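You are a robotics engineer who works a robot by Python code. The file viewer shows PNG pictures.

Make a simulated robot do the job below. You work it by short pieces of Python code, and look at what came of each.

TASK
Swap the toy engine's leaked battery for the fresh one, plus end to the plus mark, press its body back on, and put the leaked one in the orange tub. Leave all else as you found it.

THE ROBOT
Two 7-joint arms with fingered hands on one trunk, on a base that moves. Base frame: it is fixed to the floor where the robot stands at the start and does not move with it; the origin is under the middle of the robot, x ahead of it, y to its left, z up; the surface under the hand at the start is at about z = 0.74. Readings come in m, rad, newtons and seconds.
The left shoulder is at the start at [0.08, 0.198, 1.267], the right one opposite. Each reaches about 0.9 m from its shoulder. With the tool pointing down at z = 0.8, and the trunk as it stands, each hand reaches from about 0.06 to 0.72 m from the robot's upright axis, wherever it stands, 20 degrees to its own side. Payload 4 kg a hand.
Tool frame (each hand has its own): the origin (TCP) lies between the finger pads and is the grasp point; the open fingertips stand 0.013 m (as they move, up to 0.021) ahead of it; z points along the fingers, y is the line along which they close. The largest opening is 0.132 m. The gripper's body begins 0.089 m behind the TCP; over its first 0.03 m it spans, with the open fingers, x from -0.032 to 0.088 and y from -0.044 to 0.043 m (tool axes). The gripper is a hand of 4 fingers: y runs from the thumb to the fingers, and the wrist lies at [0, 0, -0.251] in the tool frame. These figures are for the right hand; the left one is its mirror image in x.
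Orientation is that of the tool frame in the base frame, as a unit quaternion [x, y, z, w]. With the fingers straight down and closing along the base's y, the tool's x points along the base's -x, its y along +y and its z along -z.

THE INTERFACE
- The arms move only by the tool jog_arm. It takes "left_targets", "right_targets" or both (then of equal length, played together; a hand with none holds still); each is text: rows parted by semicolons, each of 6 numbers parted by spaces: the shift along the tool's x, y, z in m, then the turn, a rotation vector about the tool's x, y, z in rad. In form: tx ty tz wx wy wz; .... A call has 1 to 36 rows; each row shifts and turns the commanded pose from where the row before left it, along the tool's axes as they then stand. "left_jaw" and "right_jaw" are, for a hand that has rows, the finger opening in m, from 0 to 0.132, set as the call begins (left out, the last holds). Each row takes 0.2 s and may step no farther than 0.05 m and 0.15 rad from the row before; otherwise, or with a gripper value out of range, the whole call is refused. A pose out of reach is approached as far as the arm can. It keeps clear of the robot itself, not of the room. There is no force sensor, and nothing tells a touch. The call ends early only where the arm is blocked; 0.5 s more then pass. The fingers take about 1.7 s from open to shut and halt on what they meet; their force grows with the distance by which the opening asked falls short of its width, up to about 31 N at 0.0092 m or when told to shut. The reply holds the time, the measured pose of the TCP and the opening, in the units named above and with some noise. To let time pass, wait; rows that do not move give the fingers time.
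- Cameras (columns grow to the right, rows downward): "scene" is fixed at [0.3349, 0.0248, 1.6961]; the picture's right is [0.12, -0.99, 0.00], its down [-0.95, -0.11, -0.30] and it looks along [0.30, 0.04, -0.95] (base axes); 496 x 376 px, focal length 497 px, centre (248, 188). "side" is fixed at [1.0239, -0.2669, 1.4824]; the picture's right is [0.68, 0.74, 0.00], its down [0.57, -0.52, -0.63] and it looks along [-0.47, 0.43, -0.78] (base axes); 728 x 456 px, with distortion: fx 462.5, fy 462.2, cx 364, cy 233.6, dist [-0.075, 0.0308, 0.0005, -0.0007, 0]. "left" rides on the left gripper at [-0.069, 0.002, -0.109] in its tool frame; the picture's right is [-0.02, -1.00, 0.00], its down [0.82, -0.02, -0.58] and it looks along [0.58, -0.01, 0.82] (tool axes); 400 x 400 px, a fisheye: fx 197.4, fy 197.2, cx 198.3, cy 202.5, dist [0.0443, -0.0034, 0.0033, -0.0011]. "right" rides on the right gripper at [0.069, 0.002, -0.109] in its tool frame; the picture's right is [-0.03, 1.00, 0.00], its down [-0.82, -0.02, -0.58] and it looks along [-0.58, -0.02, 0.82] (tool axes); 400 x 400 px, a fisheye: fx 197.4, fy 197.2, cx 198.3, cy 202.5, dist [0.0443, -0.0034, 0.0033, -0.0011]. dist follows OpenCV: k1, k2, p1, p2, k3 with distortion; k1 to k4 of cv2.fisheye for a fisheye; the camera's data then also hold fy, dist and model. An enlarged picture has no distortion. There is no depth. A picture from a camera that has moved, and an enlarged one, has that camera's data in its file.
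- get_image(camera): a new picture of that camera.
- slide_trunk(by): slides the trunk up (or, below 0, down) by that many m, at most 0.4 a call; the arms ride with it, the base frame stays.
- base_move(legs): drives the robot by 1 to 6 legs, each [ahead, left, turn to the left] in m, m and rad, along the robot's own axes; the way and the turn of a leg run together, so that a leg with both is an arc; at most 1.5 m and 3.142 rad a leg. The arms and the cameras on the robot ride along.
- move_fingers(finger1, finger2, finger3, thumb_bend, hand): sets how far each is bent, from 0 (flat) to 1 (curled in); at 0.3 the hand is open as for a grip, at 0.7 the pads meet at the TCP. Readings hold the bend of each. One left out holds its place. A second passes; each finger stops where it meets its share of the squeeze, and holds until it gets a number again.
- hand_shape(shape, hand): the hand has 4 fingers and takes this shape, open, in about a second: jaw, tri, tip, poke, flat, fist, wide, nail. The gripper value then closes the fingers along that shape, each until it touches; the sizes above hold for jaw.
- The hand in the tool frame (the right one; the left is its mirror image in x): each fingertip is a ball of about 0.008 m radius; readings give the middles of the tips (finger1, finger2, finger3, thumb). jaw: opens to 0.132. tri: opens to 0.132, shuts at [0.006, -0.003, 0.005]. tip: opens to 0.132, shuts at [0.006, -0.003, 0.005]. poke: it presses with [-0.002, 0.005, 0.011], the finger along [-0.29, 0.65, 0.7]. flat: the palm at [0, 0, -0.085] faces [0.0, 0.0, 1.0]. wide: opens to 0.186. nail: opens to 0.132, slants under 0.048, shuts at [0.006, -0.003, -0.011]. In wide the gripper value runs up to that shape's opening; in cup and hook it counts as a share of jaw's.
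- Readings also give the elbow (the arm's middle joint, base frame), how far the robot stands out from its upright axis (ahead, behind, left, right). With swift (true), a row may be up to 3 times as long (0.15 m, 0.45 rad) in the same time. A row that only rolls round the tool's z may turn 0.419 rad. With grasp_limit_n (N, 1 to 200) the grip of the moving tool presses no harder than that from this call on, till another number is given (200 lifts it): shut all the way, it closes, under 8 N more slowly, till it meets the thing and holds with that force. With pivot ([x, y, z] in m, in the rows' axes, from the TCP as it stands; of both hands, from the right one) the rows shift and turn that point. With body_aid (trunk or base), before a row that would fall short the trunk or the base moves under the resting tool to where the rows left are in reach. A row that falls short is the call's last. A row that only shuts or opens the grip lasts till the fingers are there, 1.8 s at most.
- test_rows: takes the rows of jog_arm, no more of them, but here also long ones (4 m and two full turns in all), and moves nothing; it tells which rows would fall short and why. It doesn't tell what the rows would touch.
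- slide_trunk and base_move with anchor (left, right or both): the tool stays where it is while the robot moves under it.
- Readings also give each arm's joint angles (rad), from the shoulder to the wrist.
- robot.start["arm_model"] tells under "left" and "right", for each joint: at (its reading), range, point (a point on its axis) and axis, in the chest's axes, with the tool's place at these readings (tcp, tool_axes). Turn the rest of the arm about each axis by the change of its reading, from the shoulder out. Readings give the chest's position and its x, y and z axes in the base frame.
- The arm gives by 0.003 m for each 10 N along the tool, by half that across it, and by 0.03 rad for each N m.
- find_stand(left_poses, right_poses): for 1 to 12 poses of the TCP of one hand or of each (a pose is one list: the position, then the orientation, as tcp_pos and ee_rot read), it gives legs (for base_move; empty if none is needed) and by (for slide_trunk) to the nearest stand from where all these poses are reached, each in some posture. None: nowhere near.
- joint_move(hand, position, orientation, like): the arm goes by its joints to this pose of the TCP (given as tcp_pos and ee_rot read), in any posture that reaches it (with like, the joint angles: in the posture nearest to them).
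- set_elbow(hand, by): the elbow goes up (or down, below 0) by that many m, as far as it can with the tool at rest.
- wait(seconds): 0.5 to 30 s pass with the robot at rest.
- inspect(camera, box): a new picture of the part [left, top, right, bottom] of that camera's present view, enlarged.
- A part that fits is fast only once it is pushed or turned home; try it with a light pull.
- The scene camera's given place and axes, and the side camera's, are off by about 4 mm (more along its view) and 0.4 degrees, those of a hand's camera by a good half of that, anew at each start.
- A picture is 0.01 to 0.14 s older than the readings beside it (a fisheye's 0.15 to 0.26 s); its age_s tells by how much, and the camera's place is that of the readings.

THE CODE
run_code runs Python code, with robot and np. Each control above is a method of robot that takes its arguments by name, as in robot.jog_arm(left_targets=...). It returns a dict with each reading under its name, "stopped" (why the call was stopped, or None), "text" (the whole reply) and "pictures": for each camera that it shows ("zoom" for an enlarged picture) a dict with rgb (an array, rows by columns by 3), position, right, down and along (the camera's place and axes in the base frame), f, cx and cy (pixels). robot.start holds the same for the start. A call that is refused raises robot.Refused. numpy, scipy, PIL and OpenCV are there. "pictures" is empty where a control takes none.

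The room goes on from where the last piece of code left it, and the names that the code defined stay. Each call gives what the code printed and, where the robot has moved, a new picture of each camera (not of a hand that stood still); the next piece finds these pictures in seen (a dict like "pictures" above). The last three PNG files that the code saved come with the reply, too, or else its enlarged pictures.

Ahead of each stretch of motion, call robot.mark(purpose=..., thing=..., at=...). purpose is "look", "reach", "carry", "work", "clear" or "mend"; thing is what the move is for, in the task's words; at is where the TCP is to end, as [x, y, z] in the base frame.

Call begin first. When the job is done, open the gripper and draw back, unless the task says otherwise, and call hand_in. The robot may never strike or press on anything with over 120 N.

Request:
begin()

```text
The code runs in /workdir/runs/start0.
clock: 0.0
left_tcp_pos: [0.3987, 0.3845, 0.9366]
left_ee_rot: [0.0, 1.0, 0.001, 0.0]
left_finger_gap: 0.1318
left_shape: jaw
left_bend: [0.3, 0.3, 0.3, 0.3]
left_fingertips: [[-0.0185, 0.074, 0.0052], [0.018, 0.074, 0.0042], [0.0177, -0.0733, 0.0058], [-0.018, -0.0742, 0.0047]]
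left_joint angles: [0.529, -0.55, 1.662, 0.929, 1.218, -2.779, 2.26]
left_elbow: [0.1465, 0.2361, 1.0836]
right_tcp_pos: [0.3873, -0.0237, 0.8843]
right_ee_rot: [0.0, 1.0, -0.001, 0.0]
right_finger_gap: 0.132
right_shape: jaw
right_bend: [0.3, 0.3, 0.3, 0.3]
right_fingertips: [[0.0185, 0.0741, 0.0053], [-0.0176, 0.0739, 0.0054], [-0.0185, -0.0741, 0.0056], [0.0183, -0.0739, 0.0049]]
right_joint angles: [-0.515, -0.485, 1.267, 1.278, 1.847, 2.861, 0.791]
right_elbow: [0.1398, -0.1657, 1.0227]
trunk travel left (down, up): [-0.677, 0.163]
robot x, y, heading: [0.0044, -0.0012, -0.0]
stands out: [0.493, 0.275, 0.467, 0.314]
chest position: [0.003, 0.0002, 1.2665]
chest axes: [[1.0, 0.0, -0.0014], [0.0, 1.0, -0.0007], [0.0014, 0.0007, 1.0]]
at 0 s; pictures: scene, right, left, side
```

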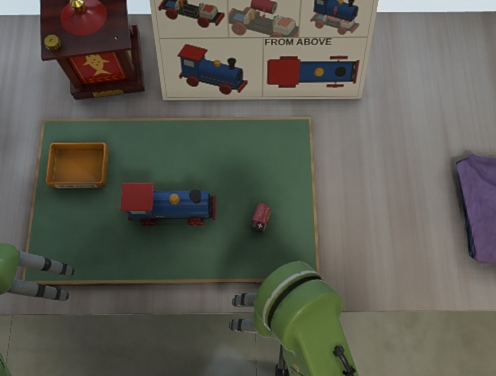

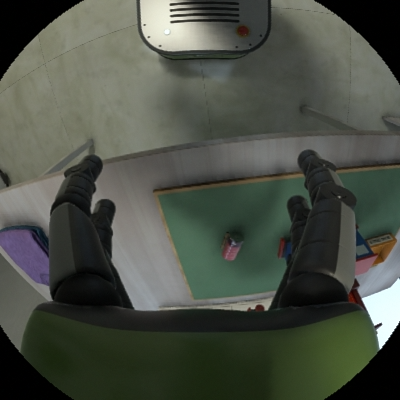

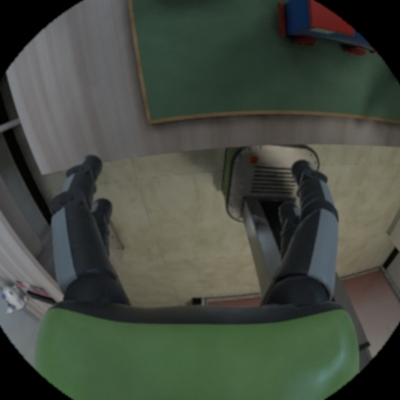

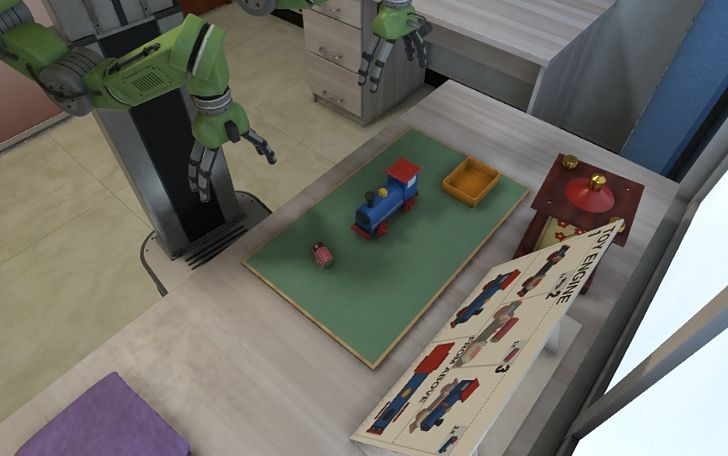

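```python
from PIL import Image
import json
print(robot.start.keys())
for k,v in robot.start['pictures'].items():
    print(k,{a:b for a,b in v.items() if a!='rgb'})
def save(p,name):
    Image.fromarray(np.asarray(p['rgb']).astype(np.uint8)).save(name)
def zoom(cam,box,name=None):
    r=robot.inspect(camera=cam,box=box)
    p=r['pictures']['zoom']
    if name: save(p,name)
    return p
z1=zoom('scene',[140,0,390,110],'z1.png')
z2=zoom('side',[340,210,640,456],'z2.png')
z3=zoom('scene',[110,160,230,250],'z3.png')
print(z1['rgb'].shape,{a:b for a,b in z1.items() if a!='rgb'})
print(robot.start['arm_model'])
```

```text
dict_keys(['stopped', 'text', 'clock', 'left_tcp_pos', 'left_ee_rot', 'left_finger_gap', 'left_shape', 'left_bend', 'left_fingertips', 'left_joint angles', 'left_elbow', 'right_tcp_pos', 'right_ee_rot', 'right_finger_gap', 'right_shape', 'right_bend', 'right_fingertips', 'right_joint angles', 'right_elbow', 'trunk travel left (down, up)', 'robot x, y, heading', 'stands out', 'chest position', 'chest axes', 'pictures', 'arm_model'])
scene {'position': array([0.3349, 0.0248, 1.6961]), 'right': array([ 0.1188, -0.9929,  0.    ]), 'down': array([-0.9458, -0.1132, -0.3043]), 'along': array([ 0.3022,  0.0362, -0.9526]), 'f': 497.2, 'cx': 248.0, 'cy': 188.0, 'age_s': 0.039}
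right {'position': array([ 0.3188, -0.0206,  0.996 ]), 'right': array([0.0245, 0.9997, 0.0011]), 'down': array([ 0.8165, -0.0206,  0.5769]), 'along': array([ 0.5767, -0.0133, -0.8168]), 'f': 197.4, 'cx': 198.3, 'cy': 202.5, 'fy': 197.2, 'dist': array([ 0.0443, -0.0034,  0.0033, -0.0011]), 'model': 'fisheye', 'age_s': 0.237}
left {'position': array([0.4684, 0.384 , 1.0446]), 'right': array([ 2.380e-02, -9.997e-01, -6.000e-04]), 'down': array([-0.8158, -0.0198,  0.5779]), 'along': array([-0.5778, -0.0132, -0.8161]), 'f': 197.4, 'cx': 198.3, 'cy': 202.5, 'fy': 197.2, 'dist': array([ 0.0443, -0.0034,  0.0033, -0.0011]), 'model': 'fisheye', 'age_s': 0.199}
side {'position': array([ 1.0239, -0.2669,  1.4824]), 'right': array([0.6755, 0.7374, 0.    ]), 'down': array([ 0.5717, -0.5237, -0.6315]), 'along': array([-0.4657,  0.4266, -0.7754]), 'f': 462.5, 'cx': 364.0, 'cy': 233.6, 'fy': 462.2, 'dist': array([-0.075 ,  0.0308,  0.0005, -0.0007,  0.    ]), 'model': 'radial', 'age_s': 0.051}
(376, 496, 3) {'position': array([0.3349, 0.0248, 1.6961]), 'right': array([ 0.1188, -0.9929,  0.    ]), 'down': array([-0.9458, -0.1132, -0.3043]), 'along': array([ 0.3022,  0.0362, -0.9526]), 'f': 986.5, 'cx': 214.3, 'cy': 373.0, 'age_s': 0.039}
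{'left': {'at': [0.52831, -0.55065, 1.6612, 0.92921, 1.21772, -2.77787, 2.26003], 'range': [[-1.8675, 1.8675], [-1.15192, 2.16421], [-0.45379, 1.65806], [0.03491, 2.56563], [-2.86234, 2.86234], [-2.86234, 2.86234], [-3.00197, 3.00197]], 'point': [[0.0781, 0.1965, 0.1004], [0.0782, 0.1966, 0.0004], [0.0026, 0.1524, -0.1429], [0.1464, 0.2364, -0.1849], [0.2357, 0.2885, -0.1728], [0.3954, 0.3817, -0.0787], [0.3955, 0.3818, -0.1487]], 'axis': [[-0.0014, -0.0007, 1.0], [0.5041, -0.8637, 0.0001], [0.5041, -0.8637, 0.0001], [0.5041, -0.8637, 0.0001], [-0.7698, -0.4493, -0.4534], [-0.5523, -0.669, 0.4975], [-0.0025, -0.002, 1.0]], 'slides': [False, False, False, False, False, False, False], 'tcp': [0.396, 0.3822, -0.33], 'tool_axes': [[-1.0, 0.0006, -0.0025], [0.0006, 1.0, 0.002], [0.0025, 0.002, -1.0]]}, 'right': {'at': [-0.51417, -0.48433, 1.26711, 1.2781, 1.84656, 2.86025, 0.79011], 'range': [[-1.8675, 1.8675], [-1.15192, 2.16421], [-0.45379, 1.65806], [0.03491, 2.56563], [-2.86234, 2.86234], [-2.86234, 2.86234], [-3.00197, 3.00197]], 'point': [[0.0781, -0.1985, 0.1002], [0.0782, -0.1984, 0.0001], [0.0104, -0.2368, -0.1486], [0.1358, -0.1659, -0.2421], [0.2256, -0.1152, -0.2277], [0.3848, -0.0252, -0.1298], [0.385, -0.0252, -0.1998]], 'axis': [[0.0014, 0.0007, -1.0], [0.4919, -0.8707, 0.0001], [0.4919, -0.8707, 0.0001], [0.4919, -0.8707, 0.0001], [0.7675, 0.4336, 0.4721], [0.6104, 0.6157, -0.4984], [0.0019, 0.001, -1.0]], 'slides': [False, False, False, False, False, False, False], 'tcp': [0.3853, -0.025, -0.3811], 'tool_axes': [[-1.0, 0.0001, -0.0019], [0.0001, 1.0, 0.001], [0.0019, 0.001, -1.0]]}}
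at 0 s; pictures: z1.png, z2.png, z3.png
```

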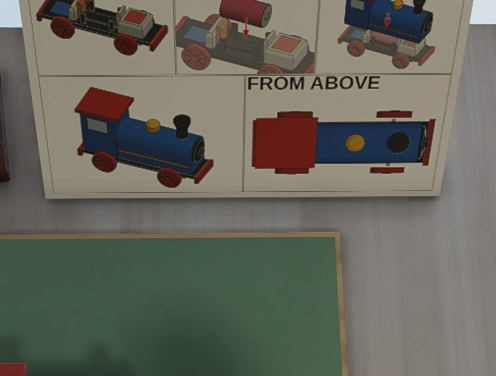

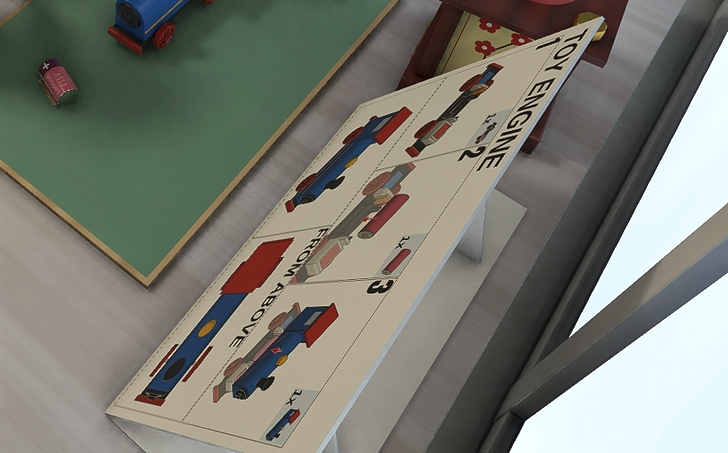

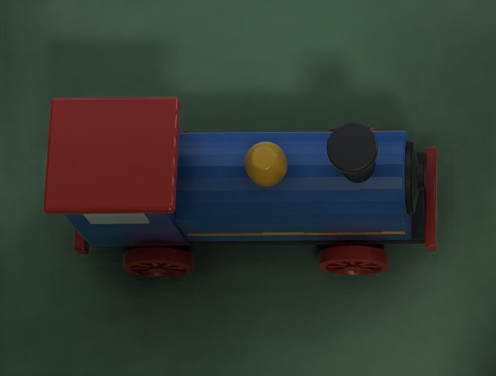

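```python
z4=zoom('scene',[155,0,235,45],'z1.png')
z5=zoom('scene',[220,0,300,45],'z2.png')
z6=zoom('scene',[290,0,370,45],'z3.png')
```

```text
at 0 s; pictures: z1.png, z2.png, z3.png
```

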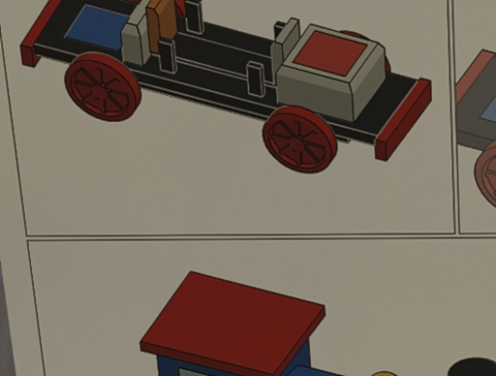

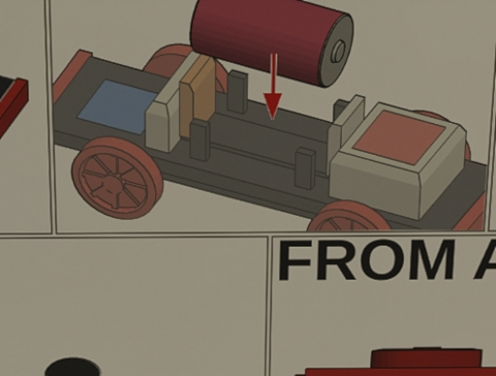

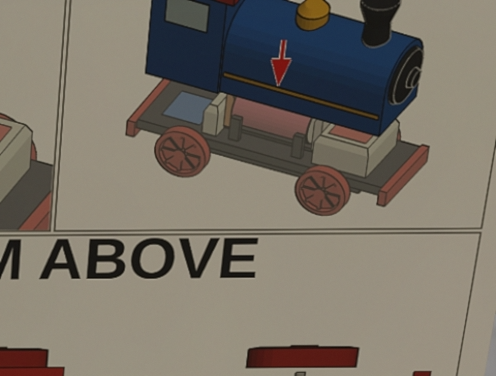

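```python
z7=zoom('side',[440,230,600,380],'z1.png')
z8=zoom('side',[330,150,450,250],'z2.png')
z9=zoom('side',[290,225,360,285],'z3.png')
```

```text
at 0 s; pictures: z1.png, z2.png, z3.png
```

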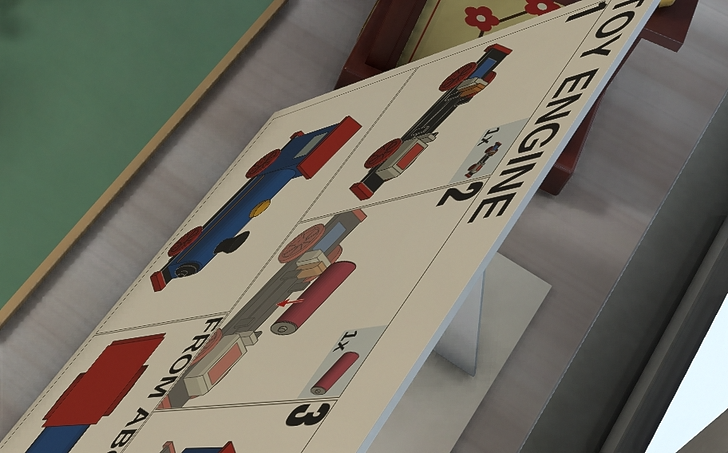

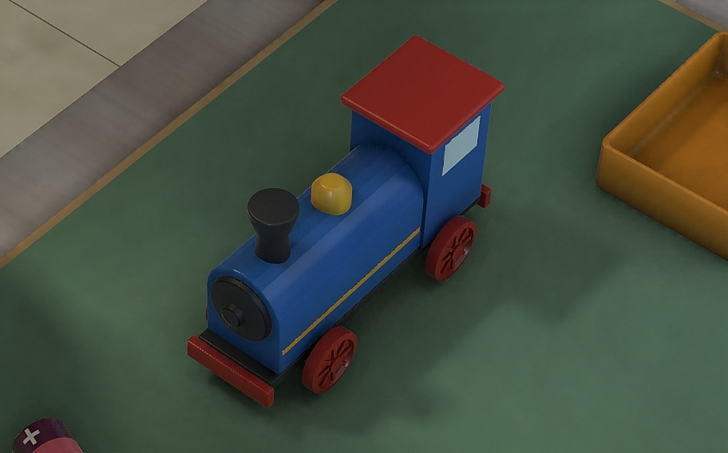

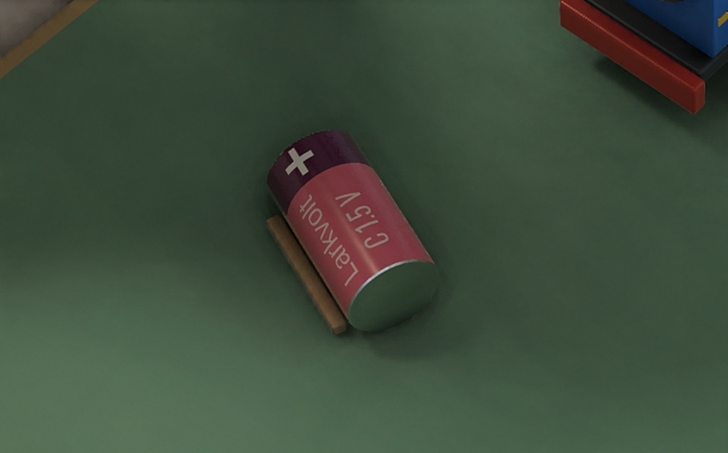

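```python
z10=zoom('scene',[230,190,290,240],'z1.png')
z11=zoom('scene',[35,130,120,200],'z2.png')
z12=zoom('side',[430,145,515,215],'z3.png')
for z in (z3,z8,z9,z10,z11,z12): print(z['rgb'].shape,z['f'],z['cx'],z['cy'], z['along'])
```

```text
(376, 496, 3) 2055.1 570.4 117.7 [ 0.3022  0.0362 -0.9526]
(453, 728, 3) 2084.3 245.8 379.1 [-0.4657  0.4266 -0.7754]
(453, 728, 3) 3484.9 658.5 65.1 [-0.4657  0.4266 -0.7754]
(376, 496, 3) 3739.0 157.8 -15.0 [ 0.3022  0.0362 -0.9526]
(376, 496, 3) 2670.7 1163.8 311.5 [ 0.3022  0.0362 -0.9526]
(453, 728, 3) 2950.1 -334.2 572.0 [-0.4657  0.4266 -0.7754]
at 0 s; pictures: z1.png, z2.png, z3.png
```

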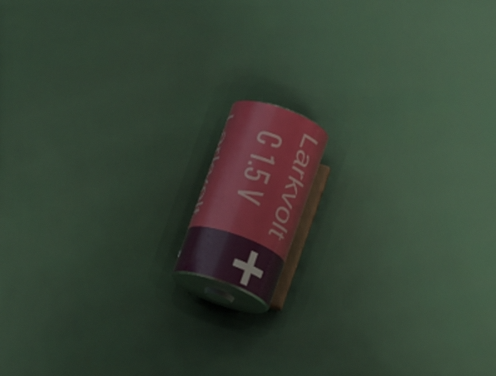

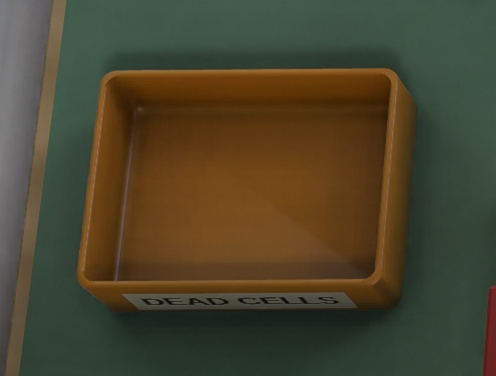

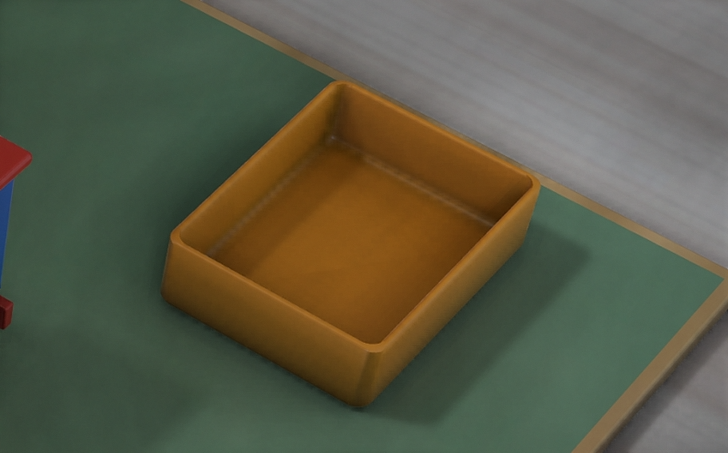

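```python
import cv2
from scipy.spatial.transform import Rotation as Rot
np.set_printoptions(precision=4,suppress=True)
def ray(p,u,v):
    f=p['f']; fy=p.get('fy',f)
    m=p.get('model')
    K=np.array([[f,0,p['cx']],[0,fy,p['cy']],[0,0,1.]])
    if m=='fisheye':
        x,y=cv2.fisheye.undistortPoints(np.array([[[u,v]]],float),K,np.array(p['dist'],float))[0,0]
    elif m=='radial':
        x,y=cv2.undistortPoints(np.array([[[u,v]]],float),K,np.array(p['dist'],float))[0,0]
    else: x,y=(u-p['cx'])/f,(v-p['cy'])/fy
    d=np.array(p['right'])*x+np.array(p['down'])*y+np.array(p['along'])
    return np.array(p['position']),d/np.linalg.norm(d)
def proj(p,X):
    X=np.atleast_2d(np.array(X,float))-np.array(p['position'])
    c=np.stack([X@p['right'],X@p['down'],X@p['along']],1)
    f=p['f']; fy=p.get('fy',f); m=p.get('model')
    K=np.array([[f,0,p['cx']],[0,fy,p['cy']],[0,0,1.]])
    if m=='fisheye':
        r=np.hypot(c[:,0],c[:,1]); th=np.arctan2(r,c[:,2]); k=p['dist']
        td=th*(1+k[0]*th**2+k[1]*th**4+k[2]*th**6+k[3]*th**8)
        return np.stack([f*td*c[:,0]/r+p['cx'],fy*td*c[:,1]/r+p['cy']],1)
    if m=='radial':
        return cv2.projectPoints(c,np.zeros(3),np.zeros(3),K,np.array(p['dist'],float))[0][:,0]
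    return np.stack([f*c[:,0]/c[:,2]+p['cx'],fy*c[:,1]/c[:,2]+p['cy']],1)
def tri(*obs):
    A=np.zeros((3,3));b=np.zeros(3);L=[]
    for p,u,v in obs:
        o,d=ray(p,u,v);M=np.eye(3)-np.outer(d,d);A+=M;b+=M@o;L.append((o,M))
    X=np.linalg.solve(A,b)
    return X,max(np.linalg.norm(M@(X-o)) for o,M in L)
def onz(p,u,v,z):
    o,d=ray(p,u,v);return o+d*(z-o[2])/d[2]
for n,a,b in [('roof+x+y',(51,98),(504,85)),('roof+x-y',(179,97),(431,147)),('roof-x-y',(176,210),(341,96)),('roof-x+y',(44,211),(416,36)),('chim',(352,147),(273,206)),('dome',(265,156),(331,183)),('buf+x',(432,148),(270,392)),('buf-x',(431,247),(192,337))]:
    print(n,*tri((z3,*a),(z8,*b)))
print('plus',*tri((z10,247,268),(z9,299,161)))
for n,a,b in [('tub+x+y',(105,73),(538,179)),('tub+x-y',(396,71),(374,349)),('tub-x-y',(378,283),(173,237)),('tub-x+y',(80,280),(340,81))]:
    print(n,*tri((z11,*a),(z12,*b)))
sc=robot.start['pictures']['scene'];sd=robot.start['pictures']['side']
for n,a,b in [('mat+x-y',(311,117),(374,368)),('mat-x-y',(319,283),(242,262)),('mat+x+y',(41,119),(530,188))]:
    print(n,*tri((sc,*a),(sd,*b)))
```

```text
roof+x+y [0.5897 0.2864 0.8388] 0.001536562900971031
roof+x-y [0.5966 0.2309 0.8413] 0.002489209201176653
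roof-x-y [0.5464 0.224  0.8408] 0.003280555465609252
roof-x+y [0.5393 0.2803 0.8382] 0.0023182050883020612
chim [0.5808 0.1512 0.8483] 0.0025657231244305095
dome [0.5767 0.1904 0.8322] 0.0020995310283151063
buf+x [0.6076 0.1254 0.7697] 0.002736400117890356
buf-x [0.5604 0.1201 0.7697] 0.0037925652552476515
plus [0.5573 0.0313 0.7723] 0.0030617787719657277
tub+x+y [0.6735 0.4635 0.7747] 0.0007323879652621643
tub+x-y [0.687 0.356 0.776] 0.0012842544131537125
tub-x-y [0.6059 0.3474 0.7737] 0.0025761171450261575
tub-x+y [0.5934 0.4542 0.7728] 0.0009370225826182283
mat+x-y [ 0.8066 -0.049   0.7509] 0.002883822343233974
mat-x-y [ 0.4675 -0.0906  0.7418] 0.0050282953236427
mat+x+y [0.736  0.5105 0.7425] 0.0016913615204771346
at 0 s; pictures: none, as the robot has not moved
```

```python
h1=zoom('side',[170,95,300,215],'z1.png')
h2=zoom('side',[340,0,450,100],'z2.png')
h3=zoom('left',[265,0,385,70],'z3.png')
for z in (h1,h2,h3): print(z['rgb'].shape,{a:b for a,b in z.items() if a!='rgb'})
```

```text
(453, 728, 3) {'position': array([ 1.0239, -0.2669,  1.4824]), 'right': array([0.6755, 0.7374, 0.    ]), 'down': array([ 0.5717, -0.5237, -0.6315]), 'along': array([-0.4657,  0.4266, -0.7754]), 'f': 1709.2, 'cx': 847.2, 'cy': 522.1, 'age_s': 0.051}
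(453, 728, 3) {'position': array([ 1.0239, -0.2669,  1.4824]), 'right': array([0.6755, 0.7374, 0.    ]), 'down': array([ 0.5717, -0.5237, -0.6315]), 'along': array([-0.4657,  0.4266, -0.7754]), 'f': 2013.3, 'cx': 225.6, 'cy': 1039.4, 'age_s': 0.051}
(400, 400, 3) {'position': array([0.4684, 0.384 , 1.0446]), 'right': array([ 0.0238, -0.9997, -0.0006]), 'down': array([-0.8158, -0.0198,  0.5779]), 'along': array([-0.5778, -0.0132, -0.8161]), 'f': 230.1, 'cx': -93.7, 'cy': 493.3, 'age_s': 0.199}
at 0 s; pictures: z1.png, z2.png, z3.png
```

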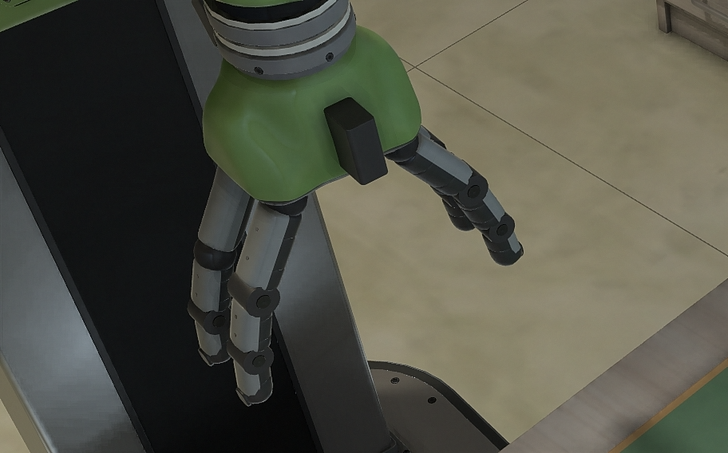

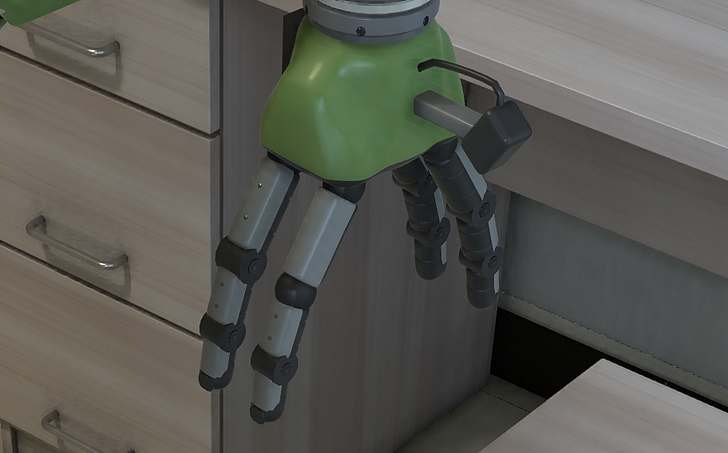

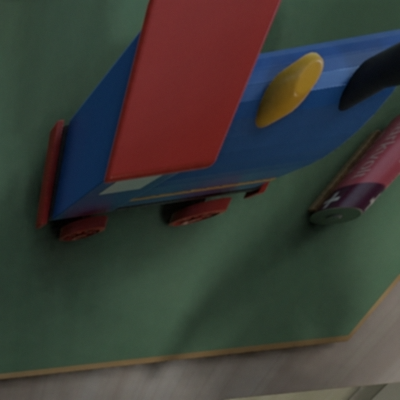

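```python
h4=zoom('right',[205,205,305,285],'z1.png')
h5=zoom('scene',[215,275,295,345],'z2.png')
h6=zoom('scene',[5,240,90,310],'z3.png')
for z in (h4,h5,h6): print(z['rgb'].shape,{a:b for a,b in z.items() if a!='rgb'})
```

```text
(400, 400, 3) {'position': array([ 0.3188, -0.0206,  0.996 ]), 'right': array([0.0245, 0.9997, 0.0011]), 'down': array([ 0.8165, -0.0206,  0.5769]), 'along': array([ 0.5767, -0.0133, -0.8168]), 'f': 674.6, 'cx': -23.2, 'cy': 31.9, 'age_s': 0.237}
(376, 496, 3) {'position': array([0.3349, 0.0248, 1.6961]), 'right': array([ 0.1188, -0.9929,  0.    ]), 'down': array([-0.9458, -0.1132, -0.3043]), 'along': array([ 0.3022,  0.0362, -0.9526]), 'f': 2670.7, 'cx': 210.4, 'cy': -467.3, 'age_s': 0.039}
(376, 496, 3) {'position': array([0.3349, 0.0248, 1.6961]), 'right': array([ 0.1188, -0.9929,  0.    ]), 'down': array([-0.9458, -0.1132, -0.3043]), 'along': array([ 0.3022,  0.0362, -0.9526]), 'f': 2670.7, 'cx': 1325.0, 'cy': -279.3, 'age_s': 0.039}
at 0 s; pictures: z1.png, z2.png, z3.png
```

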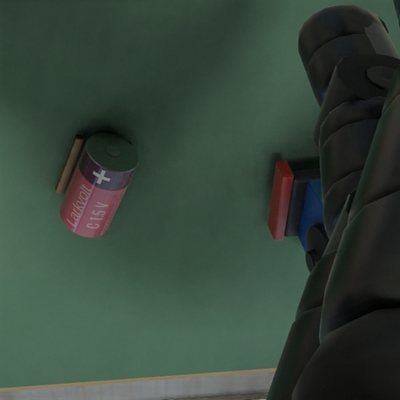

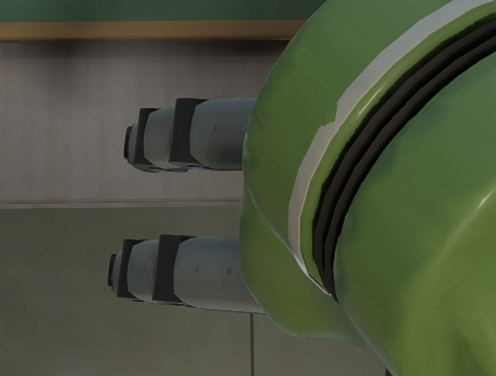

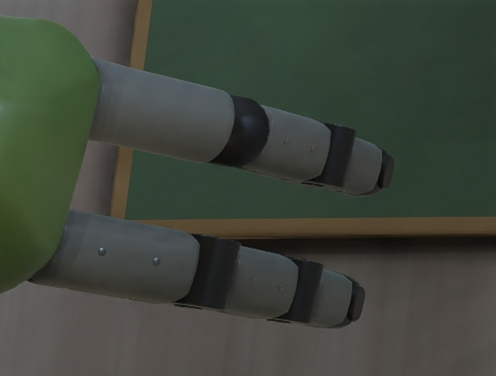

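```python
from PIL import ImageDraw
S0=robot.start
def pose(r,h):
    return np.array(r[h+'_tcp_pos'],float),Rot.from_quat(r[h+'_ee_rot']).as_matrix()
def tips(r,h):
    p,R=pose(r,h);return p+np.array(r[h+'_fingertips'])@R.T
def circ(im,p,X,rad,col='yellow',s=1):
    d=ImageDraw.Draw(im)
    for x in np.atleast_2d(X):
        u,v=proj(p,x)[0]; rr=p['f']*rad/((x-p['position'])@p['along'])
        d.ellipse([(u-rr)*s,(v-rr)*s,(u+rr)*s,(v+rr)*s],outline=col)
def img(p,s=1,g=1.0):
    a=np.asarray(p['rgb']).astype(float)/255
    a=(a**g*255).astype(np.uint8)
    im=Image.fromarray(a)
    return im.resize((im.width*s,im.height*s),Image.LANCZOS) if s!=1 else im
def sheet(ims,name,cols=None):
    cols=cols or len(ims); w=max(i.width for i in ims);h=max(i.height for i in ims)
    rows=(len(ims)+cols-1)//cols
    o=Image.new('RGB',(w*cols,h*rows))
    for k,i in enumerate(ims): o.paste(i,((k%cols)*w,(k//cols)*h))
    o.save(name)
ims=[]
for p,h in ((h1,'right'),(h2,'left'),(h5,'right'),(h6,'left')):
    im=img(p,1,0.7);circ(im,p,tips(S0,h),0.008);ims.append(im);print(proj(p,tips(S0,h)))
sheet(ims,'z1.png',2)
ims=[]
for h in ('right','left'):
    p=S0['pictures'][h];im=img(p,2,0.7);circ(im,p,tips(S0,h),0.008,s=2);ims.append(im)
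sheet(ims,'z2.png')
```

```text
[[454.8126 221.9182]
 [493.8741 256.1404]
 [242.6868 396.6381]
 [204.6239 355.436 ]]
[[472.7195 290.9106]
 [420.9003 260.8348]
 [209.1037 373.9646]
 [258.1813 404.0487]]
[[138.0921 255.5317]
 [154.0533 131.8937]
 [647.3916 189.0835]
 [638.3806 316.7535]]
[[-136.8258   87.9085]
 [-175.262   214.4578]
 [ 336.4161  276.8497]
 [ 366.9703  150.8021]]
at 0 s; pictures: z1.png, z2.png
```

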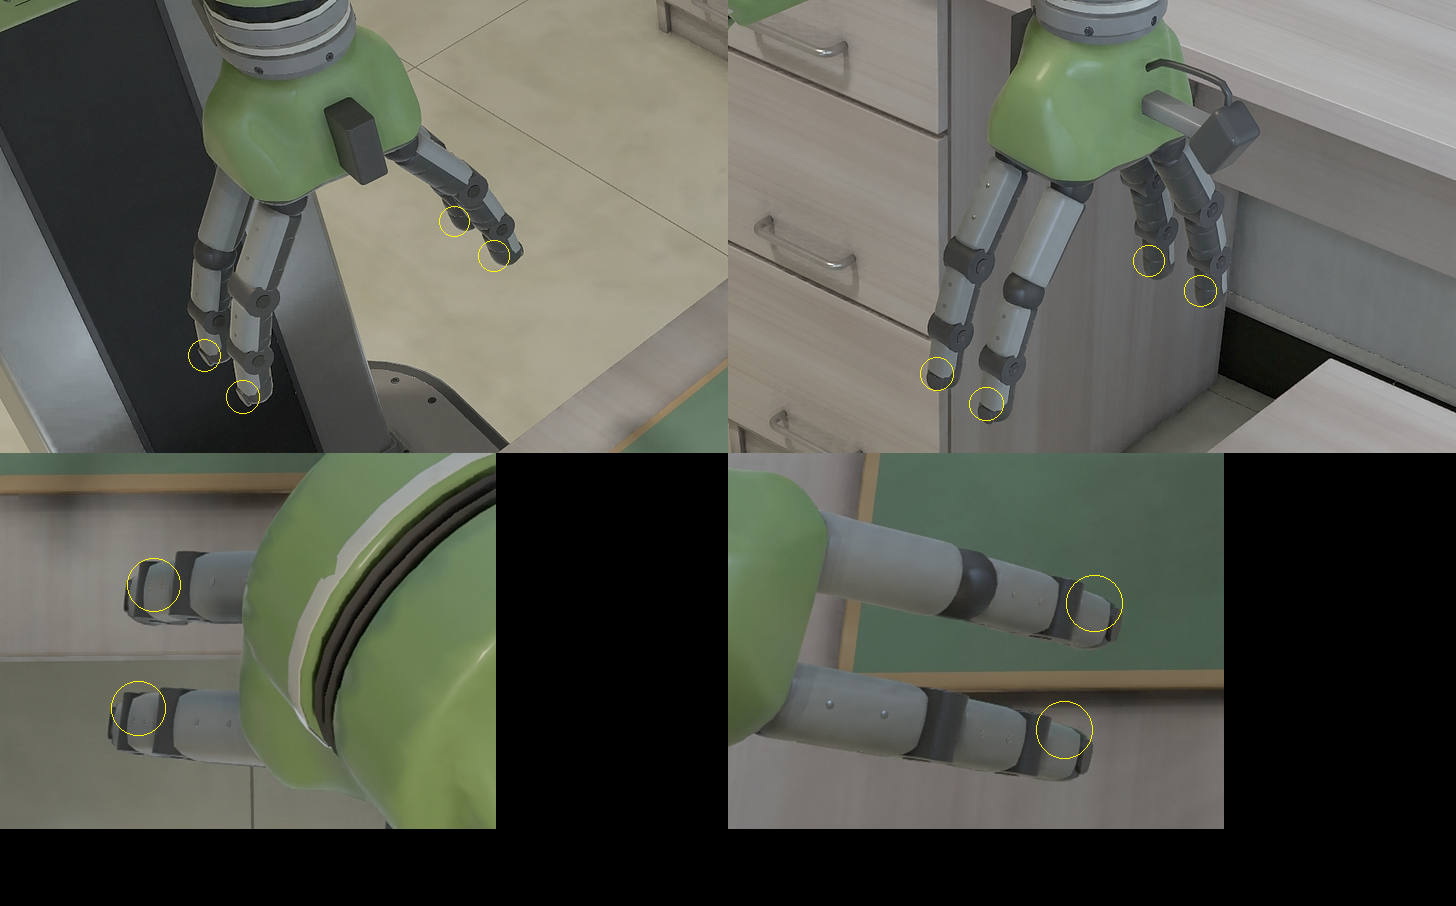

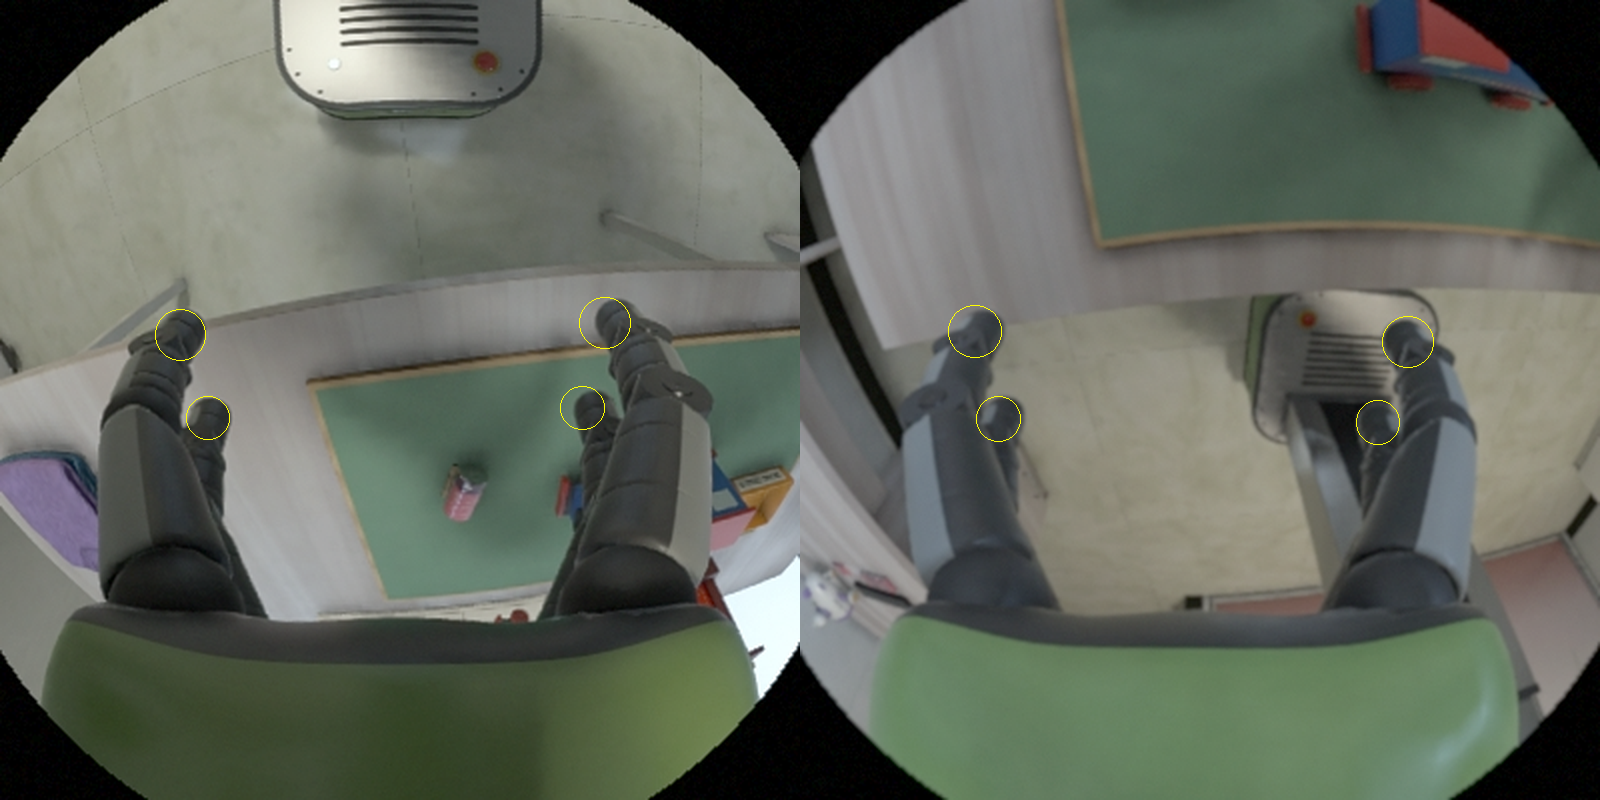

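```python
def zoom_at(cam,X,half,ref=None):
    ref=ref or robot.get_image(camera=cam)['pictures'][cam]
    u,v=proj(ref,X)[0]; H,W=ref['rgb'].shape[:2]
    hw=half*W/H
    box=[int(max(0,u-hw)),int(max(0,v-half)),int(min(W,u+hw)),int(min(H,v+half))]
    return zoom(cam,box)
def grid(im,step=50,s=1,col=(255,255,0)):
    d=ImageDraw.Draw(im)
    for x in range(0,im.width//s,step):
        for y in range(0,im.height//s,step):
            d.line([x*s-2,y*s,x*s+2,y*s],fill=col);d.line([x*s,y*s-2,x*s,y*s+2],fill=col)
        d.text((x*s+2,0),str(x),fill=col)
    for y in range(step,im.height//s,step): d.text((0,y*s+2),str(y),fill=col)
    return im
TZ={}
ims=[]
for h in ('right','left'):
    T=tips(S0,h)
    for k,(a,b) in enumerate(((0,1),(2,3))):
        p=zoom_at(h,(T[a]+T[b])/2,40,S0['pictures'][h]);TZ[h,k]=p
        im=img(p,2,0.5);circ(im,p,T[[a,b]],0.008*0.85,s=2);grid(im,50,2);ims.append(im);print(h,k,proj(p,T[[a,b]]).ravel(),p['f'])
sheet(ims,'z1.png',2)
```

```text
right 0 [209.1303 115.7135 150.2024 290.8572] 740.0
right 1 [259.2821 286.7048 189.9516 117.7091] 731.5
left 0 [196.9331 117.338  256.7497 292.1988] 714.2
left 1 [142.2232 284.1234 217.0544 116.9843] 748.7
at 0 s; pictures: z1.png
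```

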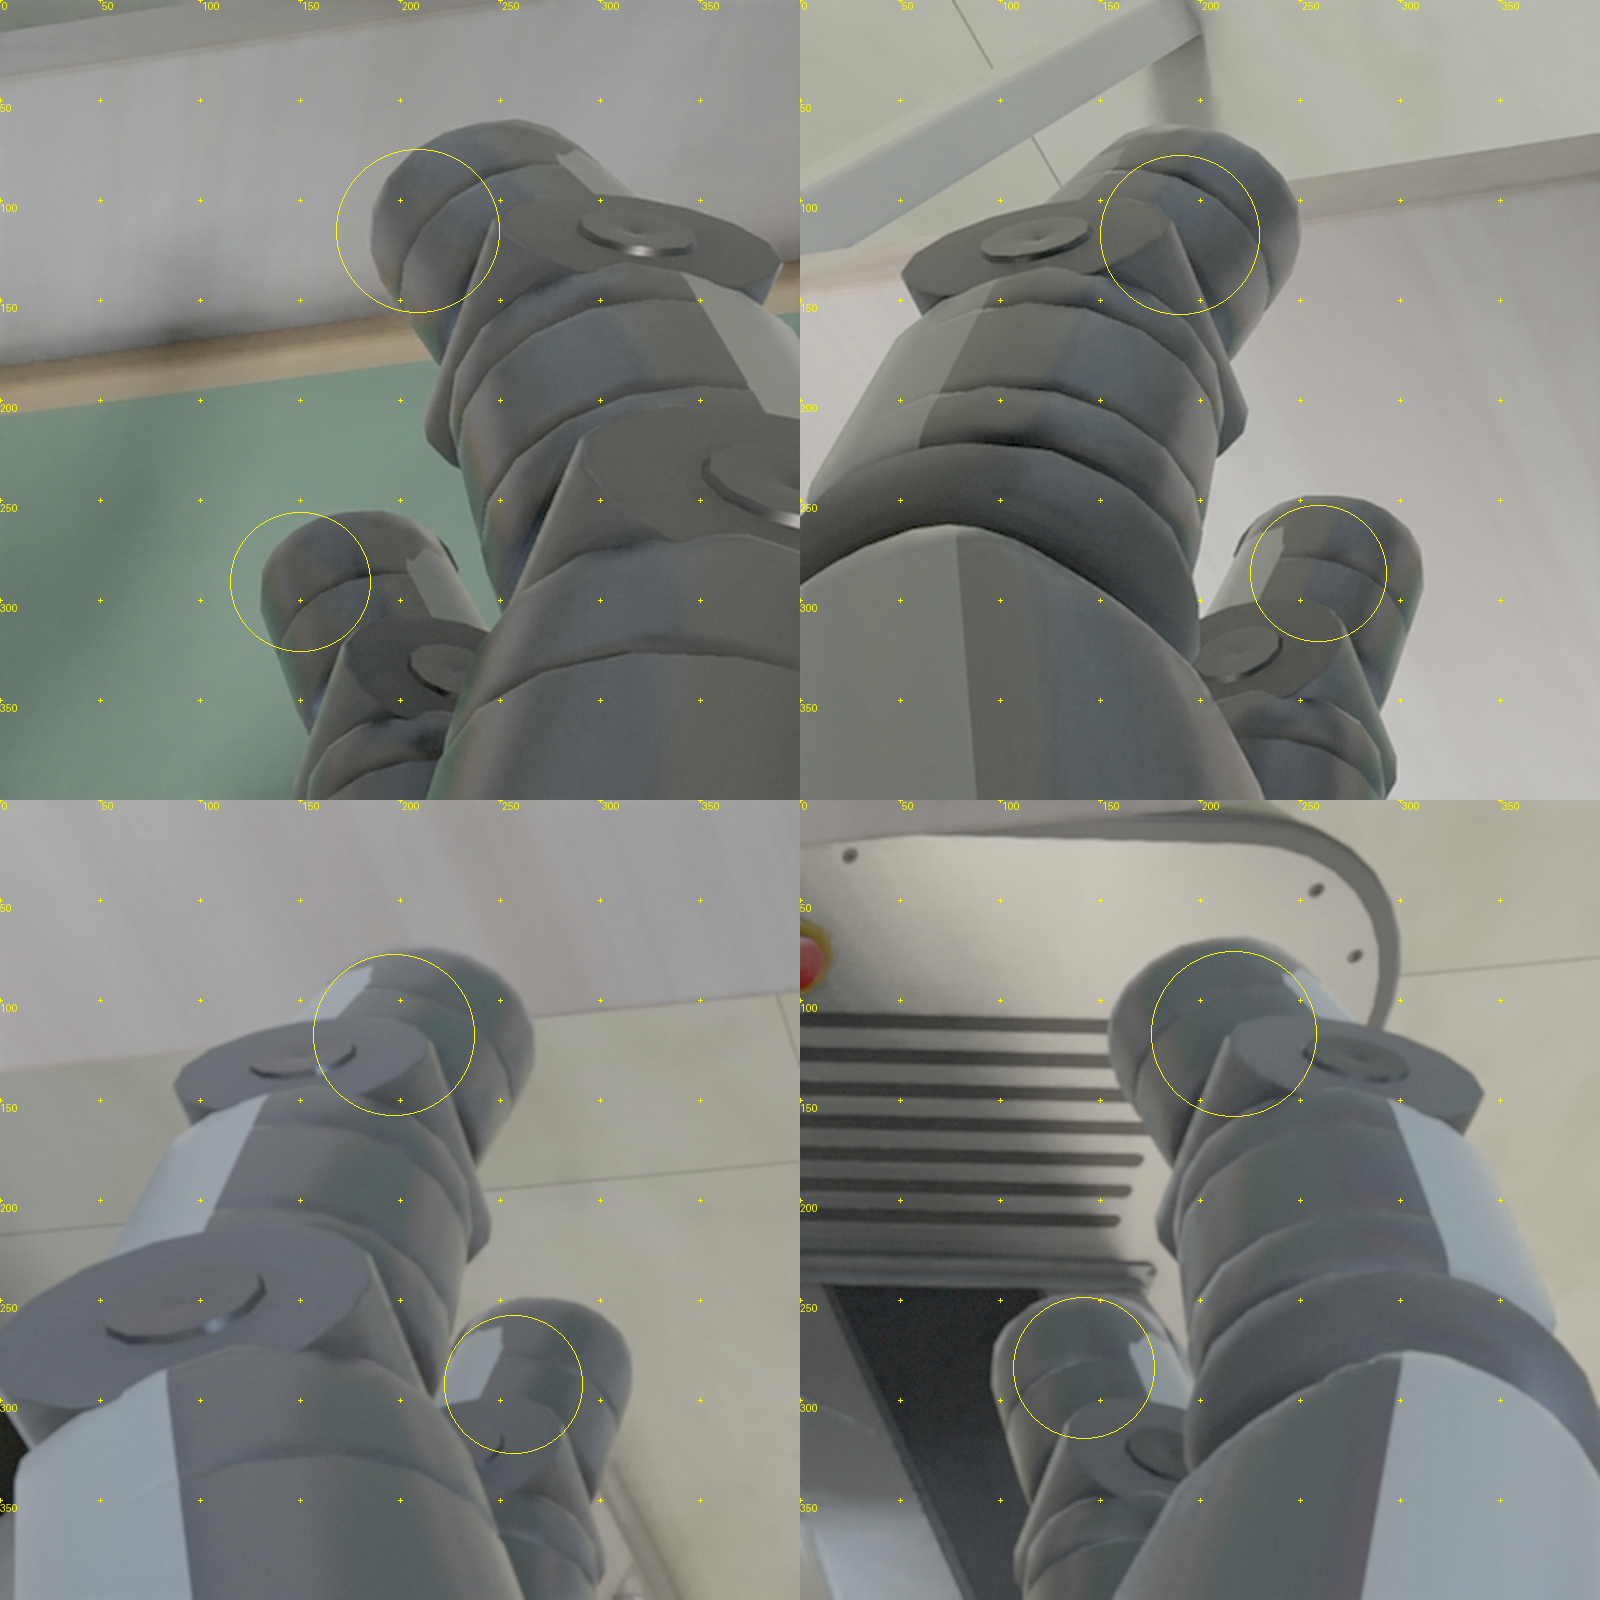

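```python
ims=[]
for h in ('right','left'):
    T=tips(S0,h)
    for k,(a,b) in enumerate(((0,1),(2,3))):
        p=zoom_at('side',(T[a]+T[b])/2,24,S0['pictures']['side']);TZ['side',h,k]=p
        im=img(p,1,0.6);circ(im,p,T[[a,b]],0.008,s=1);grid(im,50,1);ims.append(im);print(h,k,proj(p,T[[a,b]]).ravel(),p['f'])
sheet(ims,'z1.png',2)
```

```text
right 0 [322.6863 189.1394 420.6532 274.9692] 4286.7
right 1 [416.9433 283.7638 322.3985 181.4216] 4245.5
left 0 [422.336  263.0761 314.6722 200.5881] 4183.0
left 1 [314.3844 200.6886 417.9634 264.1815] 4249.1
at 0 s; pictures: z1.png
```

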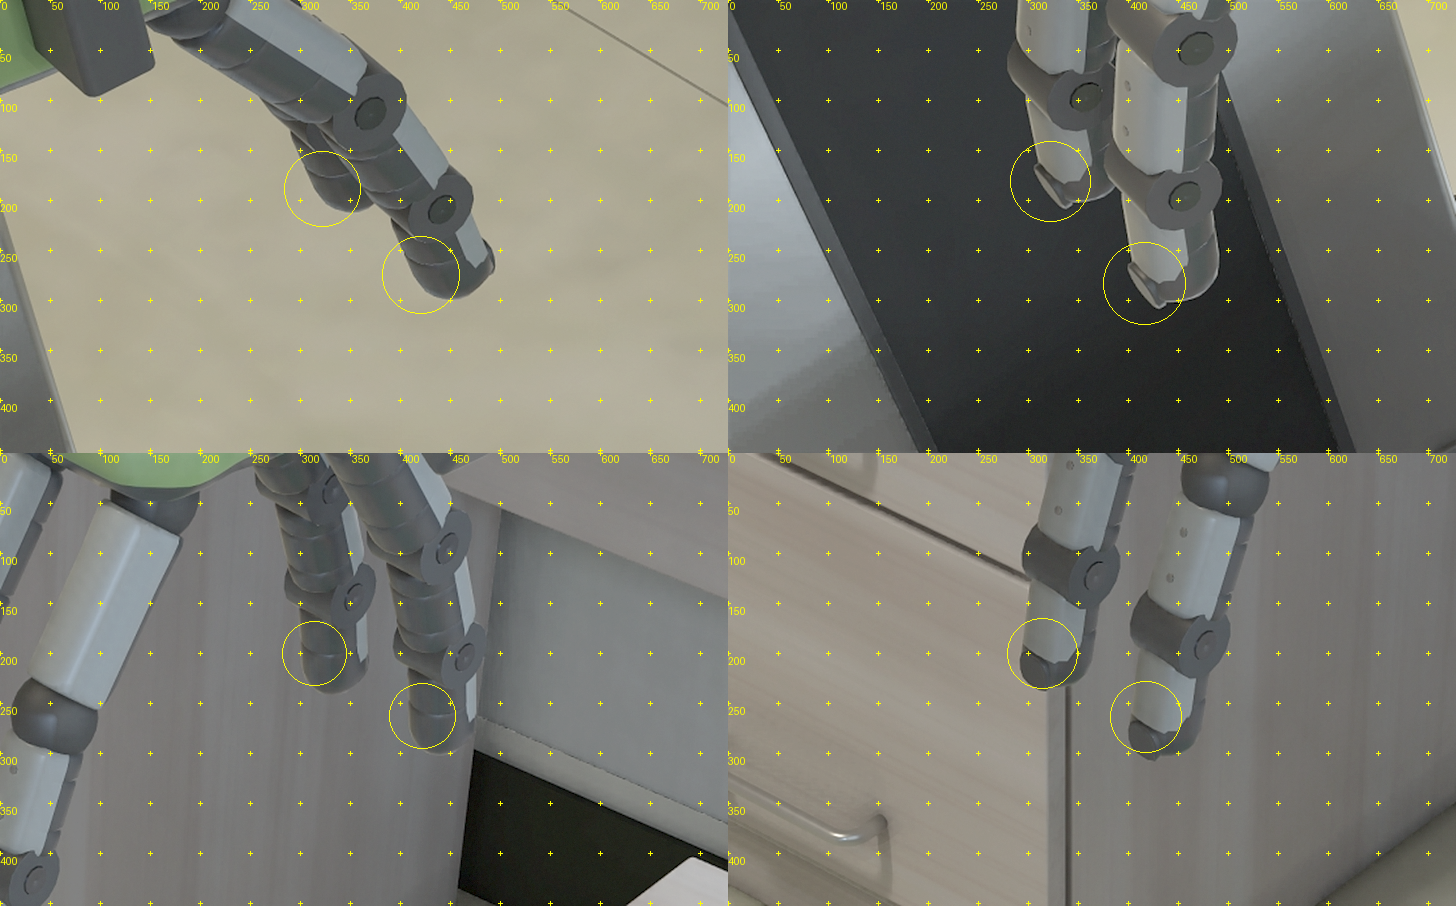

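```python
P0=S0['pictures']
mc={'A':np.array([0.4675,-0.0906,0.745]),'B':np.array([0.8066,-0.049,0.747]),'C':np.array([0.736,0.5105,0.745]),'D':onz(P0['left'],149,123,0.745)}
print(mc['D'])
MZ={};ims=[]
for n,cams in (('A',('scene','side','right')),('B',('scene','side','right')),('C',('scene','side')),('D',('side','left'))):
    for c in cams:
        p=zoom_at(c,mc[n],{'scene':31,'side':38}.get(c,33),P0[c]);MZ[n,c]=p
        im=img(p,1,0.7);grid(im,50,1);ImageDraw.Draw(im).text((20,20),n+c,fill='red');ims.append(im);print(n,c,proj(p,mc[n]))
sheet(ims[:6],'z1.png',3);sheet(ims[6:],'z2.png',2)
```

```text
[0.4031 0.4578 0.745 ]
A scene [[252.8515 190.8795]]
A side [[370.8153 229.2087]]
A right [[215.8225 210.0867]]
B scene [[251.5249 188.3546]]
B side [[368.2222 227.548 ]]
B right [[208.2653 185.7939]]
C scene [[249.0986 188.2414]]
C side [[362.4722 234.0997]]
D side [[366.3826 234.4346]]
D left [[223.2724 222.1107]]
at 0 s; pictures: z2.png
```

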